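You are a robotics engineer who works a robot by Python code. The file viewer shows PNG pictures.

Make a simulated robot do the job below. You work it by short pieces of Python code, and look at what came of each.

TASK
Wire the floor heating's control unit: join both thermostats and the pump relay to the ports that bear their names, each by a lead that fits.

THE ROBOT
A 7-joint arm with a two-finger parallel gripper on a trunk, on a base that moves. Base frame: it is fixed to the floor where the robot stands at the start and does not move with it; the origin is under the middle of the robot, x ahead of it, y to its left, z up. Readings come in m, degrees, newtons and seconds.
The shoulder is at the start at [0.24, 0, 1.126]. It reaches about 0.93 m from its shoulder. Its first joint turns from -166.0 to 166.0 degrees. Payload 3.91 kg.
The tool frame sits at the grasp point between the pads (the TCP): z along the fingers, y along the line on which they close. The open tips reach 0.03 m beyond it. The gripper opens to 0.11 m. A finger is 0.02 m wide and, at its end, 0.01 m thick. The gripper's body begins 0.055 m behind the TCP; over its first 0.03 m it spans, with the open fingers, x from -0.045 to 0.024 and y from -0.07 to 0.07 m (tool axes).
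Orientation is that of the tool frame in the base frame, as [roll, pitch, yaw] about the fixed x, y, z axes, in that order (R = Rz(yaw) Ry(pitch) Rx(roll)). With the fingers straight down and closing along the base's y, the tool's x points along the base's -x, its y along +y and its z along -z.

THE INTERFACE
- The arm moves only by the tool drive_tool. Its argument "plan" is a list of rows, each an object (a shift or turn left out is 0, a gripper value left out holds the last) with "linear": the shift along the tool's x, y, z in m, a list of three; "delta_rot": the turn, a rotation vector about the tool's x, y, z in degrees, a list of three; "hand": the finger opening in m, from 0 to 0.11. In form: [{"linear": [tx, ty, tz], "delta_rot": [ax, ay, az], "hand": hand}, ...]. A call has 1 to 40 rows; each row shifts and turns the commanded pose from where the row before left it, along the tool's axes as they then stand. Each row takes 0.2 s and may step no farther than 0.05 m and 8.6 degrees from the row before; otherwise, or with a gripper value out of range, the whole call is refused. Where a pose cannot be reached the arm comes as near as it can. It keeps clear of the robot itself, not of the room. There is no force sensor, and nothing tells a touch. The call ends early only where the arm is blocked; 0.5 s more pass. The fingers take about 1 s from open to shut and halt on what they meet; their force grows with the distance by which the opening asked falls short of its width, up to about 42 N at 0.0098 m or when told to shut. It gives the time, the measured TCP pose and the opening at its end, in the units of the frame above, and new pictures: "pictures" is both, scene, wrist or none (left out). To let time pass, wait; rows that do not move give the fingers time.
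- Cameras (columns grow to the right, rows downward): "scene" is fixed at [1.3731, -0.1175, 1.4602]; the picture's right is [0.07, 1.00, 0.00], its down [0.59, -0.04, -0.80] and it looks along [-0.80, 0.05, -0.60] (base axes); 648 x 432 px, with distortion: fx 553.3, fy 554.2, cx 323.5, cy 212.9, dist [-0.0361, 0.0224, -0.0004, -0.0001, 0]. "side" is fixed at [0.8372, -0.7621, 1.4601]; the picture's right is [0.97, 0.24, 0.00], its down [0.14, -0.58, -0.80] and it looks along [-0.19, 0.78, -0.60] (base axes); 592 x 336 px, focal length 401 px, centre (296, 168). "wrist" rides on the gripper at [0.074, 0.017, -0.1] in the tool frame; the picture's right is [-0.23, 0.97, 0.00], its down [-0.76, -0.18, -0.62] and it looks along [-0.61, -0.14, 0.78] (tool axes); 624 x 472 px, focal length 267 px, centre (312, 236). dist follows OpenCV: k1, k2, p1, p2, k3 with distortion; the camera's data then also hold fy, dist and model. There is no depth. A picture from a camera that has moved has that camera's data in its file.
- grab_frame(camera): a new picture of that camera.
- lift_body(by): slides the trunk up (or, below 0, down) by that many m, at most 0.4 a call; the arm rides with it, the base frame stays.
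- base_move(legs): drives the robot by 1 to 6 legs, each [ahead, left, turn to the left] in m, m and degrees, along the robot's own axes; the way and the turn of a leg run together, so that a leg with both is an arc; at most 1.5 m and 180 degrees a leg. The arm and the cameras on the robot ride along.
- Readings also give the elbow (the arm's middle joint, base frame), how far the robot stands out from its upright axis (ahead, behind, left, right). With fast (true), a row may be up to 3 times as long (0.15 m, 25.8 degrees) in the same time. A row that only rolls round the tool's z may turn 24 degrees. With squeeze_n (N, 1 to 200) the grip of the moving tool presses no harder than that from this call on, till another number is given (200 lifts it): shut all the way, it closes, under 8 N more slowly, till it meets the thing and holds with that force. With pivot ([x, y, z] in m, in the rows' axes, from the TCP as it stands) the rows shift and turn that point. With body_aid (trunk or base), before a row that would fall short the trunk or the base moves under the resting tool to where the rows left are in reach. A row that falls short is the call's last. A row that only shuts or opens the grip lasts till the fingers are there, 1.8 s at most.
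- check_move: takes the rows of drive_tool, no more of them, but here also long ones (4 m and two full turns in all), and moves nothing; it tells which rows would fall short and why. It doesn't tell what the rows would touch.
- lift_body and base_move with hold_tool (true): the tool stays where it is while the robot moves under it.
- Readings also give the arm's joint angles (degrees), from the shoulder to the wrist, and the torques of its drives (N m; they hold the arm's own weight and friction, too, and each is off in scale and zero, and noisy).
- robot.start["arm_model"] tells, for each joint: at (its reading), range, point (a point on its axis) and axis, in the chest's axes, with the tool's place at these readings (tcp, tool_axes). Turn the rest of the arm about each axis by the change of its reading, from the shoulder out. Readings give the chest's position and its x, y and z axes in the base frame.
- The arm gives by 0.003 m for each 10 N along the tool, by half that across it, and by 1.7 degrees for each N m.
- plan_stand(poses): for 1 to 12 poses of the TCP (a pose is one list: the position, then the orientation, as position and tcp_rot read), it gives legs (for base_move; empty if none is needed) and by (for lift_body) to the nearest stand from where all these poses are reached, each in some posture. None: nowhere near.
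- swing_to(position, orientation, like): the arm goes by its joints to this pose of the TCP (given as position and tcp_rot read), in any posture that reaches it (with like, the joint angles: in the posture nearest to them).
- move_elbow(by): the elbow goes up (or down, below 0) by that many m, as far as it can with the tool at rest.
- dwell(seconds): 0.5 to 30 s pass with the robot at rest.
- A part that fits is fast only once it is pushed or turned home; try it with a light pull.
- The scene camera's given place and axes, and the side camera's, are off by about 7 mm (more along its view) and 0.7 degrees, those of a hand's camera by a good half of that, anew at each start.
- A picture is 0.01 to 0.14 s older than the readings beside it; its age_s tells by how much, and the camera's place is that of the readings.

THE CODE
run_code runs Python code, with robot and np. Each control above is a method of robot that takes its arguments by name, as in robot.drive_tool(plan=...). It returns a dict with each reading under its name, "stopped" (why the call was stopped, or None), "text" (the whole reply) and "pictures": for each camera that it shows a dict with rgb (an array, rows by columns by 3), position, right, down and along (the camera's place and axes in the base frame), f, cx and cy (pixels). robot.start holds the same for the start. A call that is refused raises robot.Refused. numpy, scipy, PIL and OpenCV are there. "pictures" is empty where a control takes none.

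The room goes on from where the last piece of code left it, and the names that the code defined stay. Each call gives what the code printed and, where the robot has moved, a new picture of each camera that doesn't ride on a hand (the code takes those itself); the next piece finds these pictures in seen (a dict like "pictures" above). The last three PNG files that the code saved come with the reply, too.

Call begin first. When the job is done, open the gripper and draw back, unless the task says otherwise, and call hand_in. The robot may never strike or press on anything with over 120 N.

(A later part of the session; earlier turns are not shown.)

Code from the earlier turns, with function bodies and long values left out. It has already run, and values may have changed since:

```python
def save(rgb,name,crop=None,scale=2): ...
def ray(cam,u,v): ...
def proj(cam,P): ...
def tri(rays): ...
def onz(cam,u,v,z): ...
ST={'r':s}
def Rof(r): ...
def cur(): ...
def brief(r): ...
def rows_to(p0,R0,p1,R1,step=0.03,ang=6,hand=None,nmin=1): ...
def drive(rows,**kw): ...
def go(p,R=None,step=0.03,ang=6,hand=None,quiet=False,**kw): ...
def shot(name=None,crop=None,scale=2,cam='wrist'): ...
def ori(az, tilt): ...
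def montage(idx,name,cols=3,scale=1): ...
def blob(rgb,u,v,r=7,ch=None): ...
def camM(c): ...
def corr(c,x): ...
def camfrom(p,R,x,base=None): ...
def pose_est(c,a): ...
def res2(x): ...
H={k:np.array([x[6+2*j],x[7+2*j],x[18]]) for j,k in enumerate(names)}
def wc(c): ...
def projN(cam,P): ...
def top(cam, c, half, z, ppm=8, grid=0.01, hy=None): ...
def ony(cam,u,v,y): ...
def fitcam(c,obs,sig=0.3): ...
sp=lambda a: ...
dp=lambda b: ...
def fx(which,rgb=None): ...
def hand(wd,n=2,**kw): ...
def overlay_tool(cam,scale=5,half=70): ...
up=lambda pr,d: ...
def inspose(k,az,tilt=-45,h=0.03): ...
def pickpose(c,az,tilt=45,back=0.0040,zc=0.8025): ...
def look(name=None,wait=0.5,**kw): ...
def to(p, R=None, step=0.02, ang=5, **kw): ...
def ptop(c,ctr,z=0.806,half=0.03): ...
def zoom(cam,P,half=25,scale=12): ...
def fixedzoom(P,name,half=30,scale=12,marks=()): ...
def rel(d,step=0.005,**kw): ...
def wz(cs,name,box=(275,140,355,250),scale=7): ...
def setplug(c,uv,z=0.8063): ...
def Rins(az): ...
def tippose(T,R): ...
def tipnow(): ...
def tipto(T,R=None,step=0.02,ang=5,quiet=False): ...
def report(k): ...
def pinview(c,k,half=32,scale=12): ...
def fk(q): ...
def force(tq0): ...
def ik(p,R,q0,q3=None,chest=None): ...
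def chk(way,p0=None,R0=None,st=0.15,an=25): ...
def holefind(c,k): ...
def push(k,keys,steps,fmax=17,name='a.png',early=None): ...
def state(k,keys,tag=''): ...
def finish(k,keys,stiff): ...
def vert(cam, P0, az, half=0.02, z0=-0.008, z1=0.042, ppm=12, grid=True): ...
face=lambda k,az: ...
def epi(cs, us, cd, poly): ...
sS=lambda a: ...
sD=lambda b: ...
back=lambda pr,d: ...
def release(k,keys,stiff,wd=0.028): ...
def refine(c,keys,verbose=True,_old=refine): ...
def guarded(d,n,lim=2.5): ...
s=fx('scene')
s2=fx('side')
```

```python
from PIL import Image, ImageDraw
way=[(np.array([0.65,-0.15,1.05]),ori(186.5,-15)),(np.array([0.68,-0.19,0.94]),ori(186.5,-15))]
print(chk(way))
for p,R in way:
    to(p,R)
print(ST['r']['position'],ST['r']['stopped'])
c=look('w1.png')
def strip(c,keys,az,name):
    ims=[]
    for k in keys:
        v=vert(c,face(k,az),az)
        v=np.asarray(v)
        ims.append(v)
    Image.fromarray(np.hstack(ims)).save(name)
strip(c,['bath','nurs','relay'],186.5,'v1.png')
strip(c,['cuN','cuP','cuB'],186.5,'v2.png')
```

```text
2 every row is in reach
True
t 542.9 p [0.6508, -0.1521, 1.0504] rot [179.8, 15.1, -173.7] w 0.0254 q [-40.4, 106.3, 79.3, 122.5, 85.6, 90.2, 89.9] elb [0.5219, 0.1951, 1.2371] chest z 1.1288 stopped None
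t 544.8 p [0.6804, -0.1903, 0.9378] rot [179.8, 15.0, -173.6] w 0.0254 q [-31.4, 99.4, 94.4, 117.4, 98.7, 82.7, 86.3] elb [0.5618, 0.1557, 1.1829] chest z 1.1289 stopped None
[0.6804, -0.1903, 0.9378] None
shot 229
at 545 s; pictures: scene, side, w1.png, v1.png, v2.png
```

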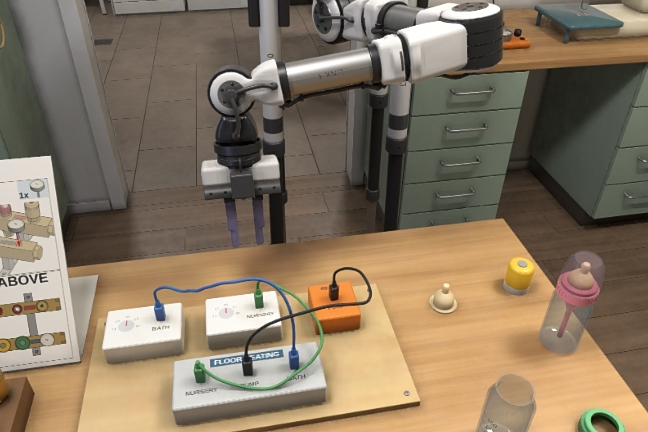

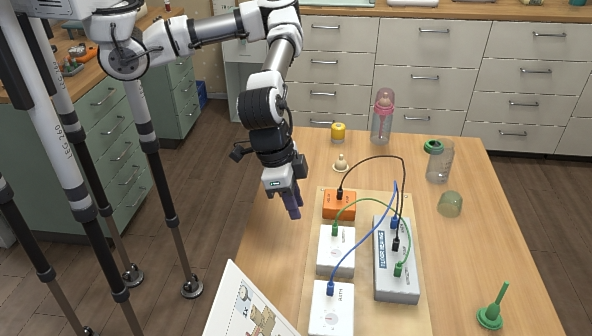

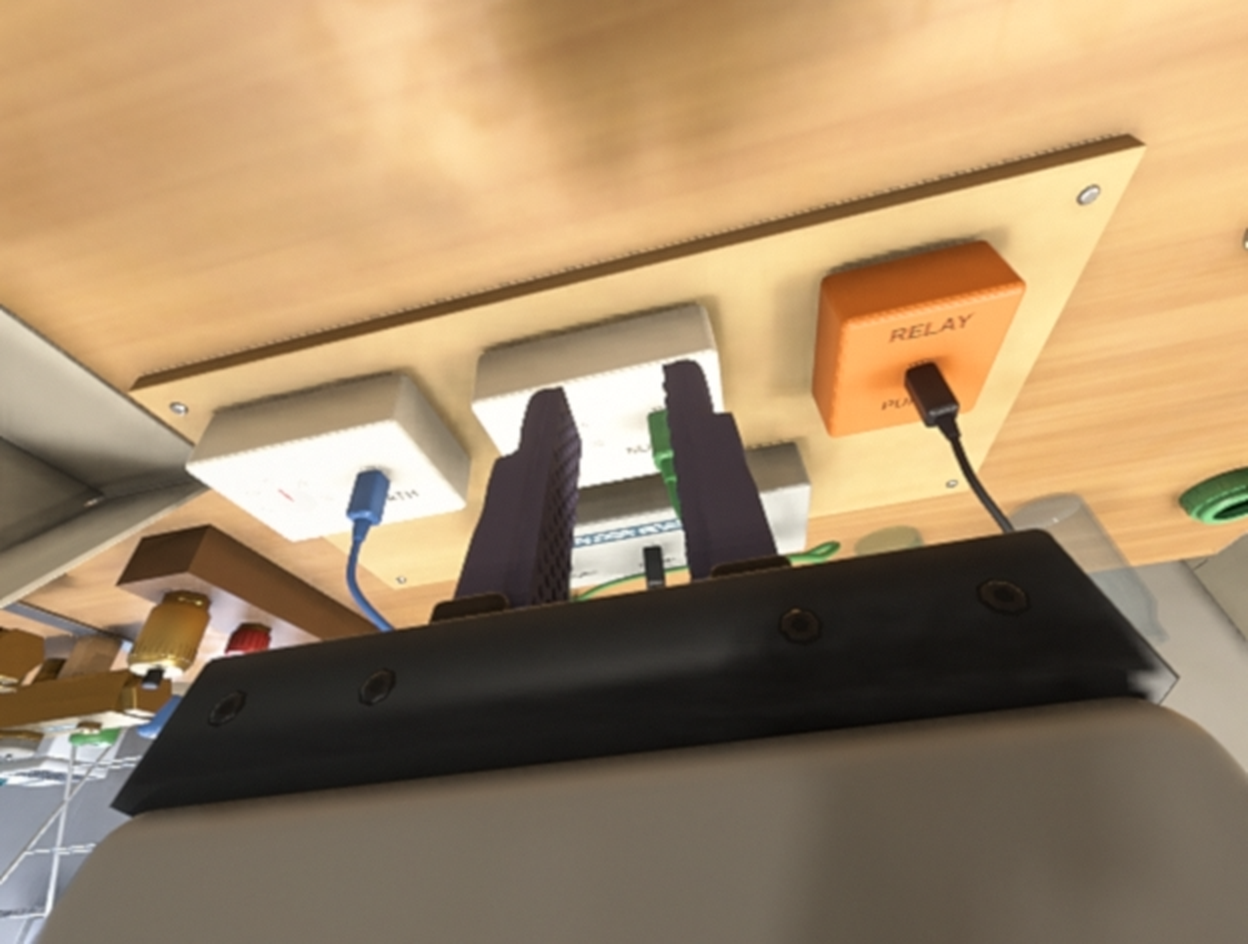

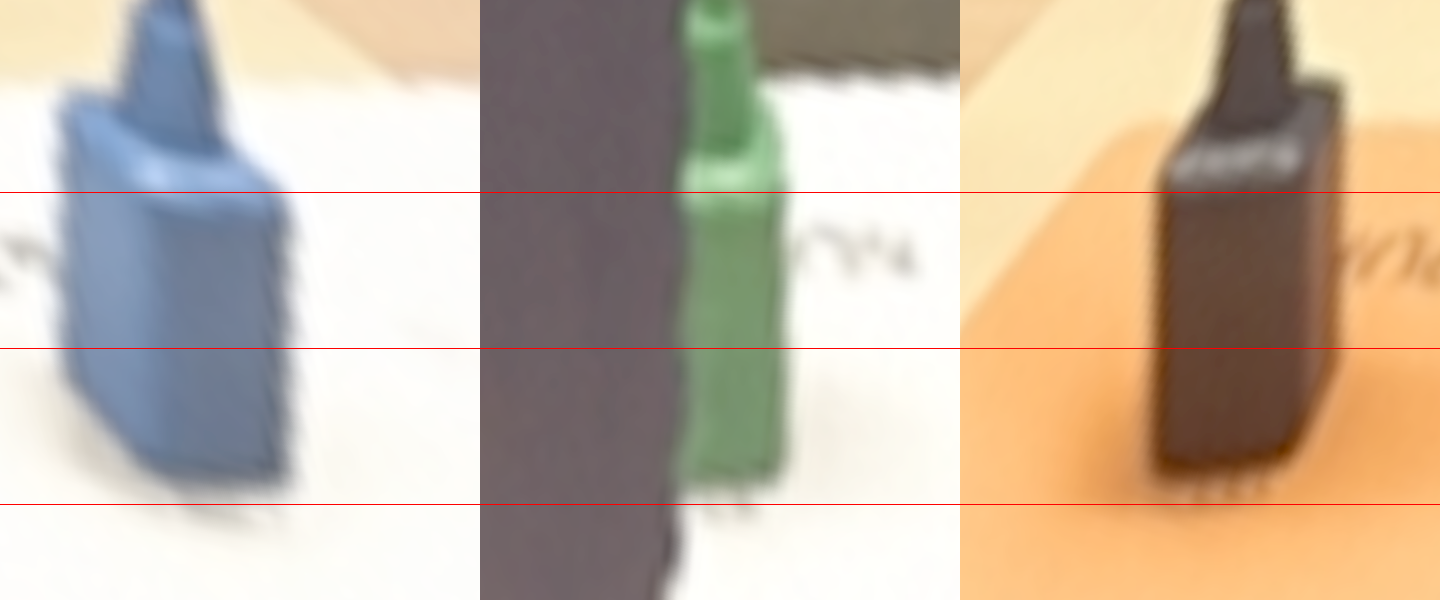

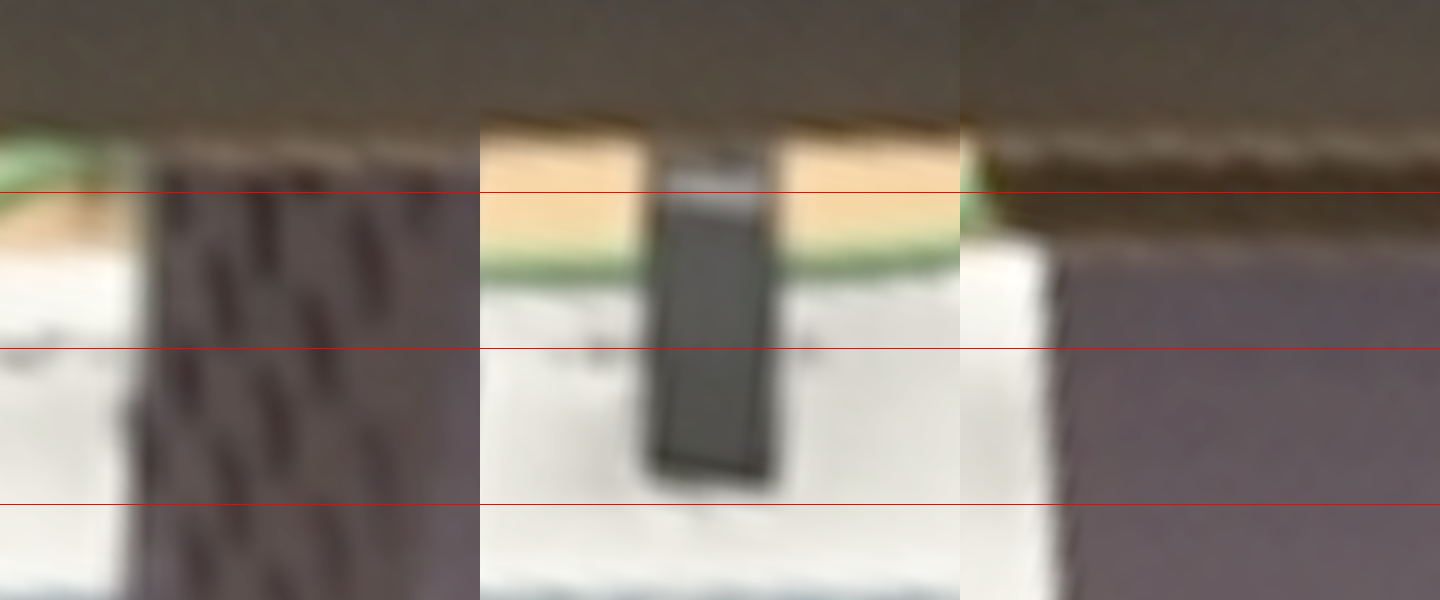

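```python
way=[(np.array([0.70,-0.18,0.955]),ori(186.5,-40))]
print(chk(way))
for p,R in way:
    to(p,R)
hand(0.11)
print(ST['r']['position'],ST['r']['stopped'])
c=look('w1.png')
strip(c,['bath','nurs','relay'],186.5,'v1.png')
strip(c,['cuN','cuP','cuB'],186.5,'v2.png')
```

```text
1 every row is in reach
True
t 546.7 p [0.7005, -0.1807, 0.9551] rot [-179.7, 40.2, -173.3] w 0.0254 q [-31.5, 104.7, 99.8, 127.4, 123.6, 83.7, 71.5] elb [0.5556, 0.1539, 1.21] chest z 1.1254 stopped None
width 0.1098
[0.7002, -0.1809, 0.9556] None
shot 230
at 549 s; pictures: scene, side, w1.png, v1.png, v2.png
```

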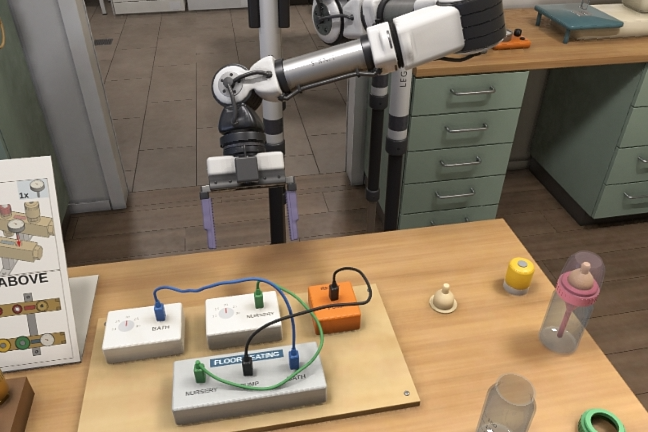

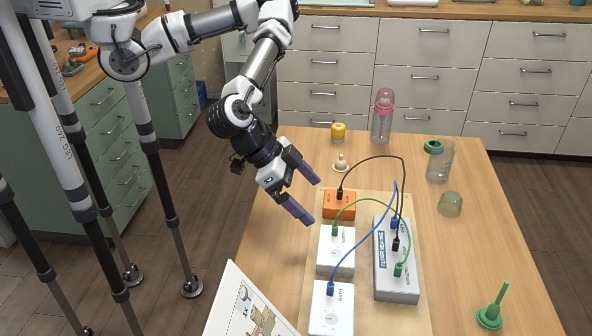

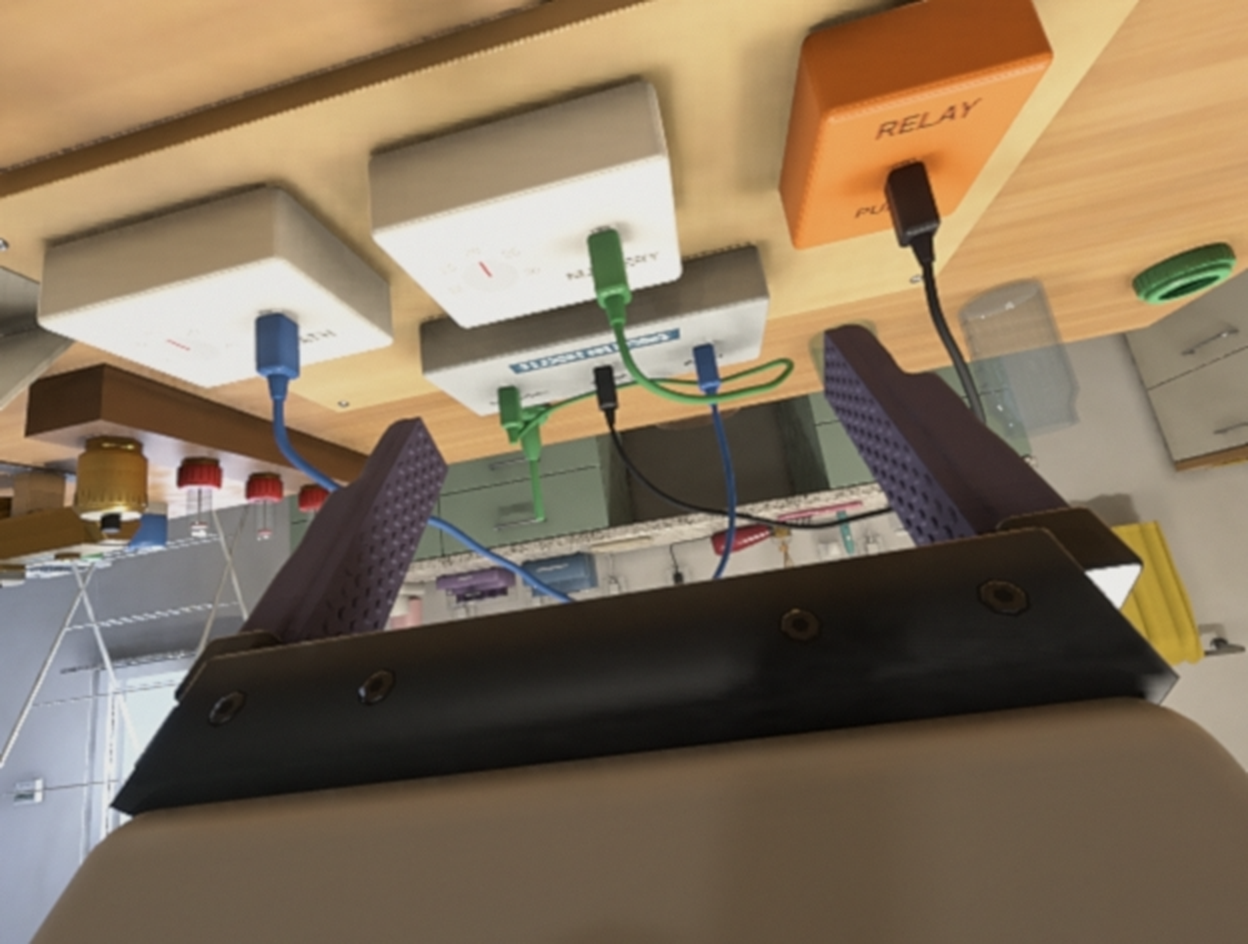

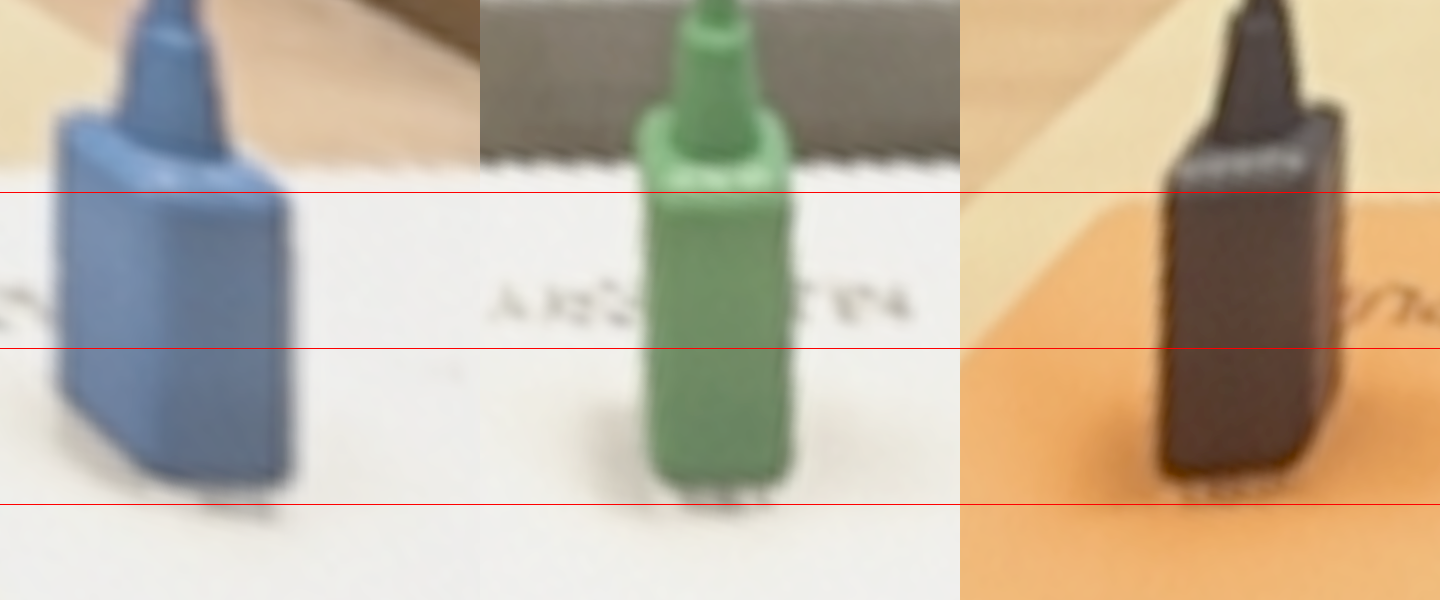

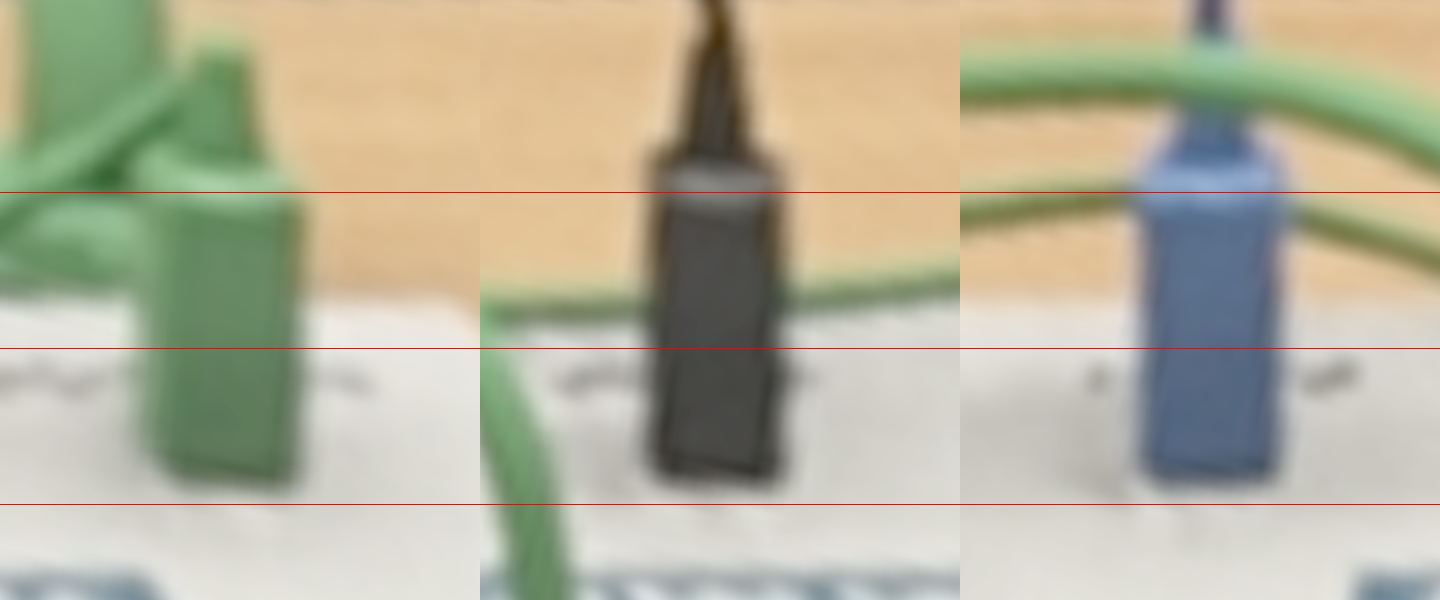

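```python
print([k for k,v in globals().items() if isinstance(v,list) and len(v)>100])
way=[(np.array([0.69,-0.125,0.93]),ori(186.5,-55)),(np.array([0.695,-0.125,0.885]),ori(186.5,-55))]
print(chk(way))
for p,R in way:
    to(p,R)
print(ST['r']['position'],ST['r']['stopped'])
c=look('w1.png')
print(c['position'])
strip(c,['bath','nurs','relay'],186.5,'v1.png')
strip(c,['cuN','cuP','cuB'],186.5,'v2.png')
```

```text
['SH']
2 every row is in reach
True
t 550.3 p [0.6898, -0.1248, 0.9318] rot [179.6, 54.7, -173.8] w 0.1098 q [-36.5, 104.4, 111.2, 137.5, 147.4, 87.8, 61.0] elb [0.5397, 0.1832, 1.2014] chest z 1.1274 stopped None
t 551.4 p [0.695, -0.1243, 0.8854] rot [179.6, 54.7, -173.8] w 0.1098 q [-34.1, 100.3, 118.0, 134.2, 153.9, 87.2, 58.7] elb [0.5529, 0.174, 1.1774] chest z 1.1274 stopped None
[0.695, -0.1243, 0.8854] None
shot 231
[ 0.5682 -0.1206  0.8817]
at 552 s; pictures: scene, side, w1.png, v1.png, v2.png
```

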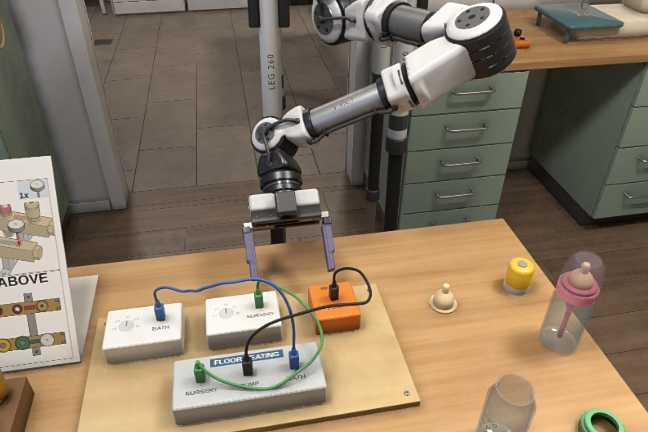

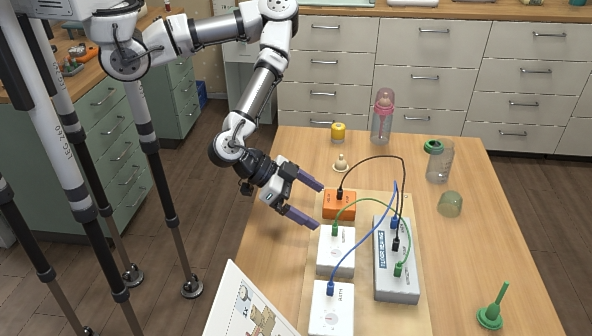

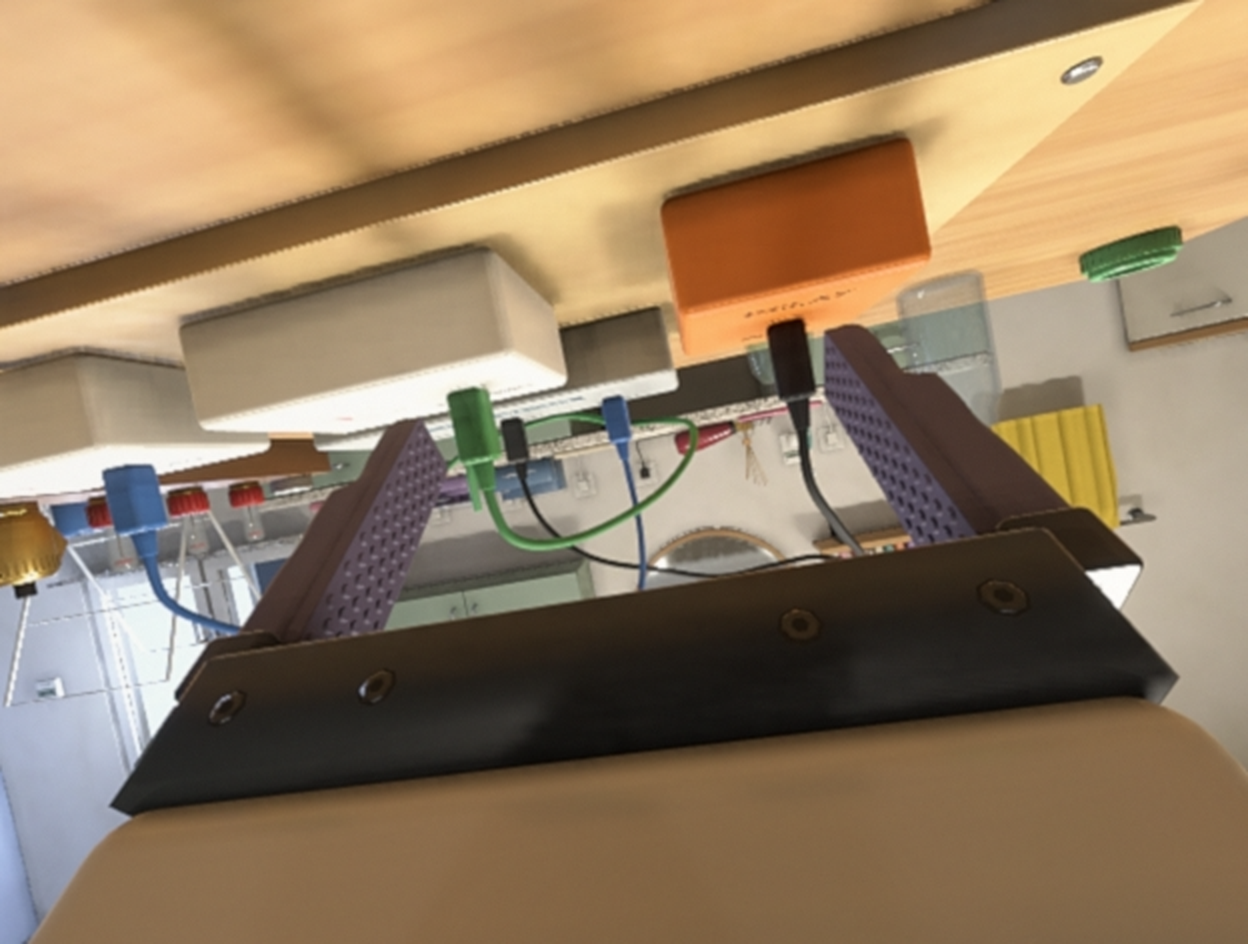

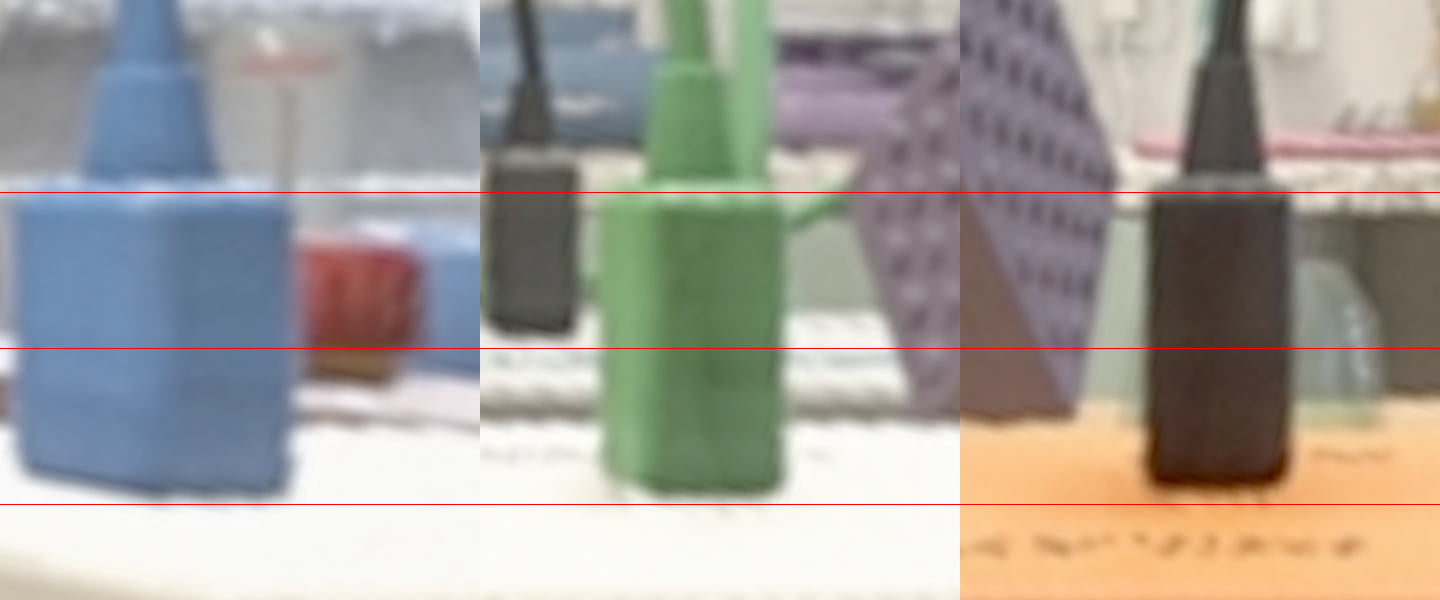

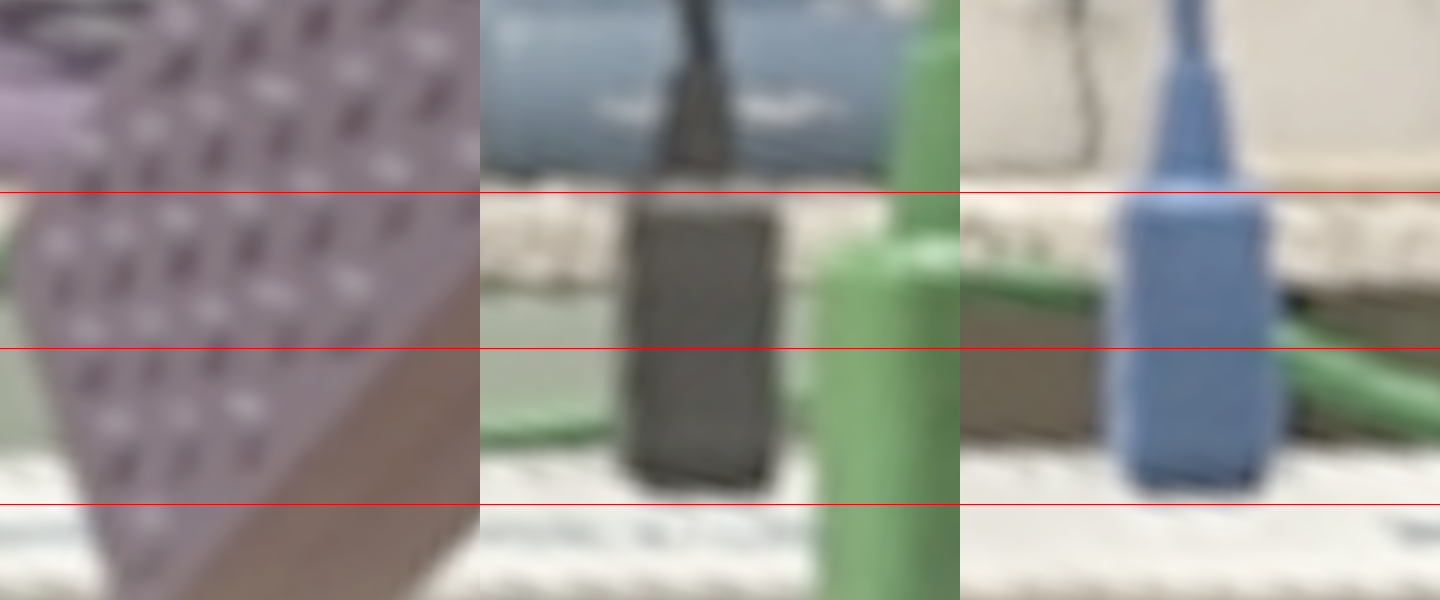

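```python
way=[(np.array([0.675,-0.125,0.95]),ori(186.5,-50)),(np.array([0.62,-0.08,1.06]),ori(186,-15))]
print(chk(way))
for p,R in way:
    to(p,R)
r=robot.dwell(seconds=3)
print(r['position'],r['stopped'])
s=fx('scene'); save(s['rgb'],'s1.png',(80,240,430,432),4)
s2=fx('side'); save(s2['rgb'],'s2.png',(280,130,480,336),5)
a=robot.start['pictures']['scene']['rgb']; b=s['rgb']
Image.fromarray(np.vstack([a[140:],b[140:]]).astype(np.uint8)).resize((1296,1168)).save('cmp.png')
```

```text
3 every row is in reach
True
t 553.0 p [0.6737, -0.1243, 0.9504] rot [-179.9, 50.2, -173.5] w 0.1098 q [-39.0, 106.3, 105.4, 139.6, 138.9, 86.5, 63.6] elb [0.5308, 0.1943, 1.2194] chest z 1.1274 stopped None
t 555.1 p [0.6206, -0.0805, 1.0593] rot [-179.9, 15.0, -174.0] w 0.1098 q [-55.2, 107.2, 73.7, 131.0, 81.5, 89.0, 95.4] elb [0.464, 0.2625, 1.2417] chest z 1.125 stopped None
[0.6205, -0.0805, 1.0592] None
at 558 s; pictures: scene, side, s1.png, s2.png, cmp.png
```

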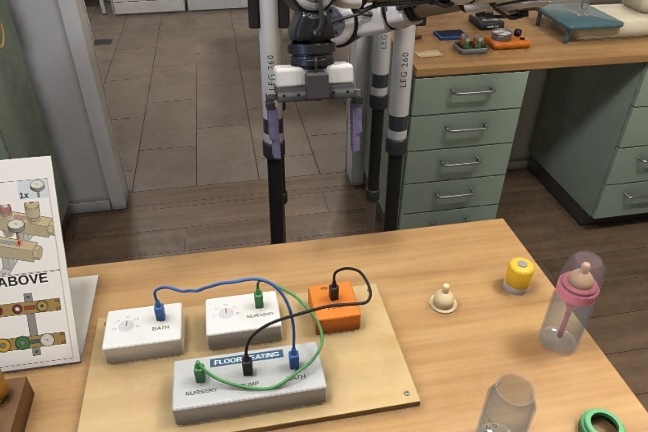

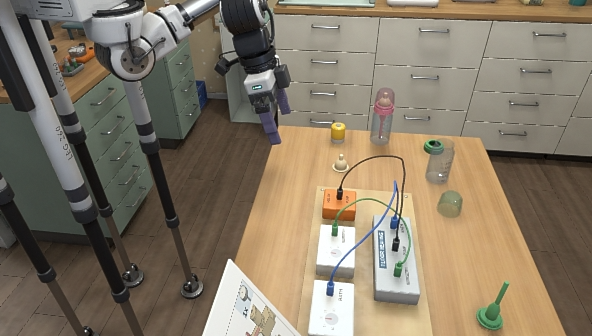

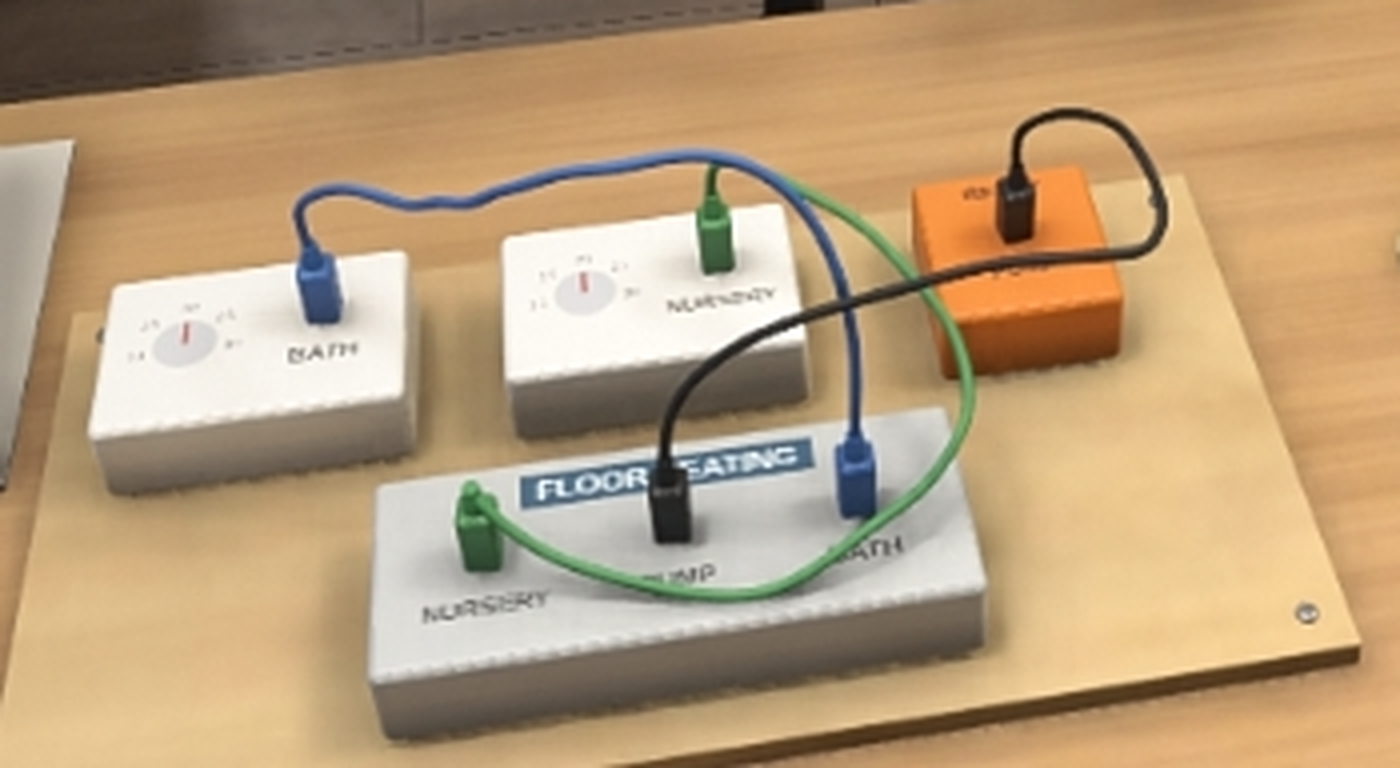

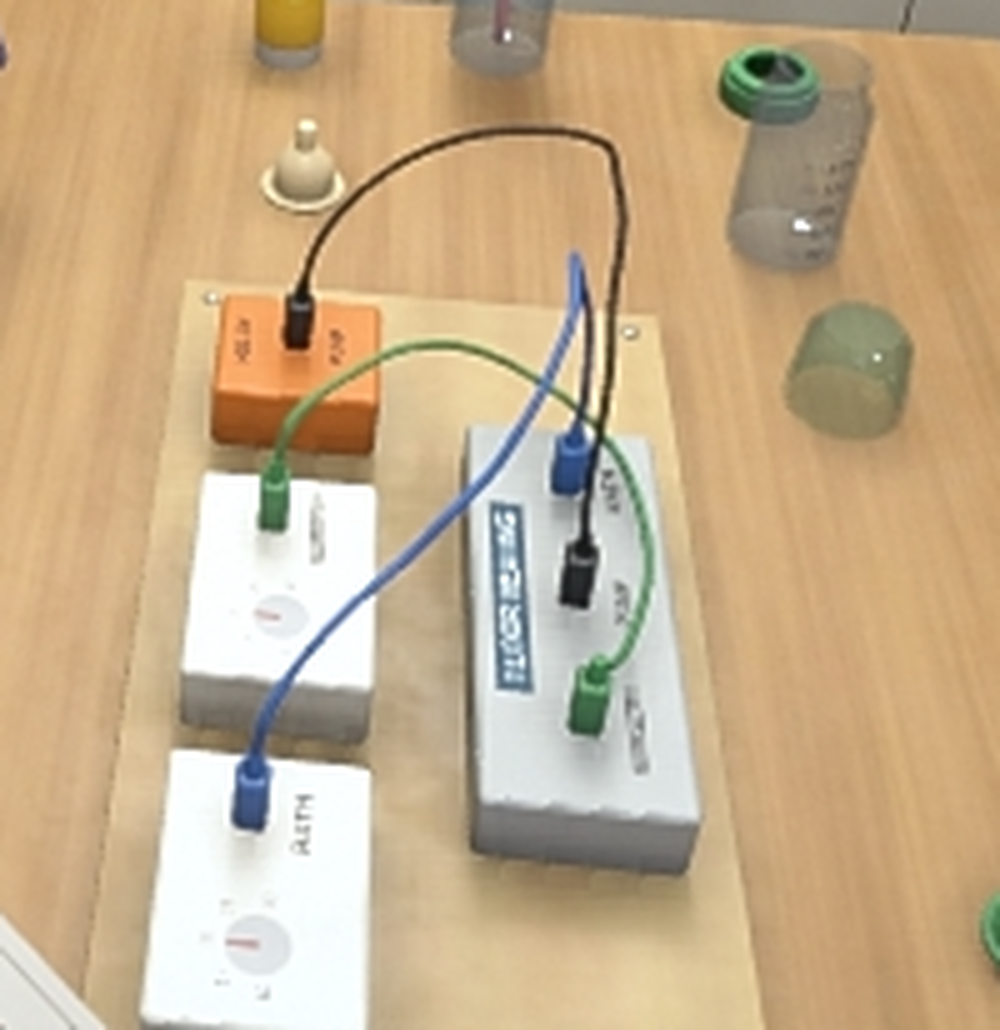

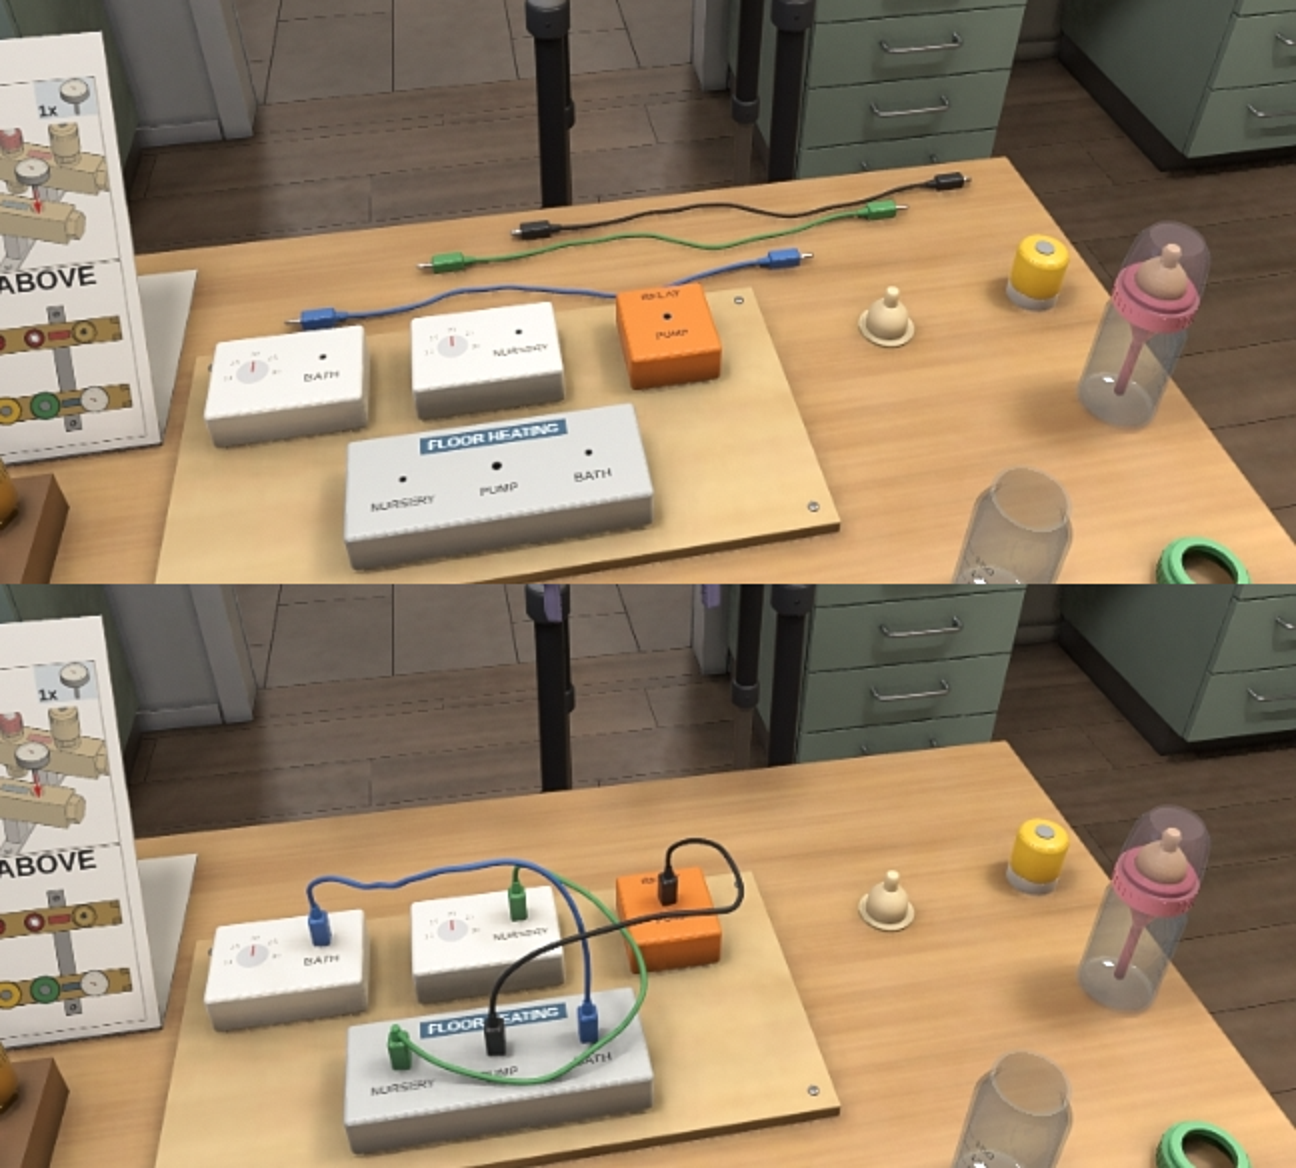

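Request:
hand_in()

```text
Handed in.
```

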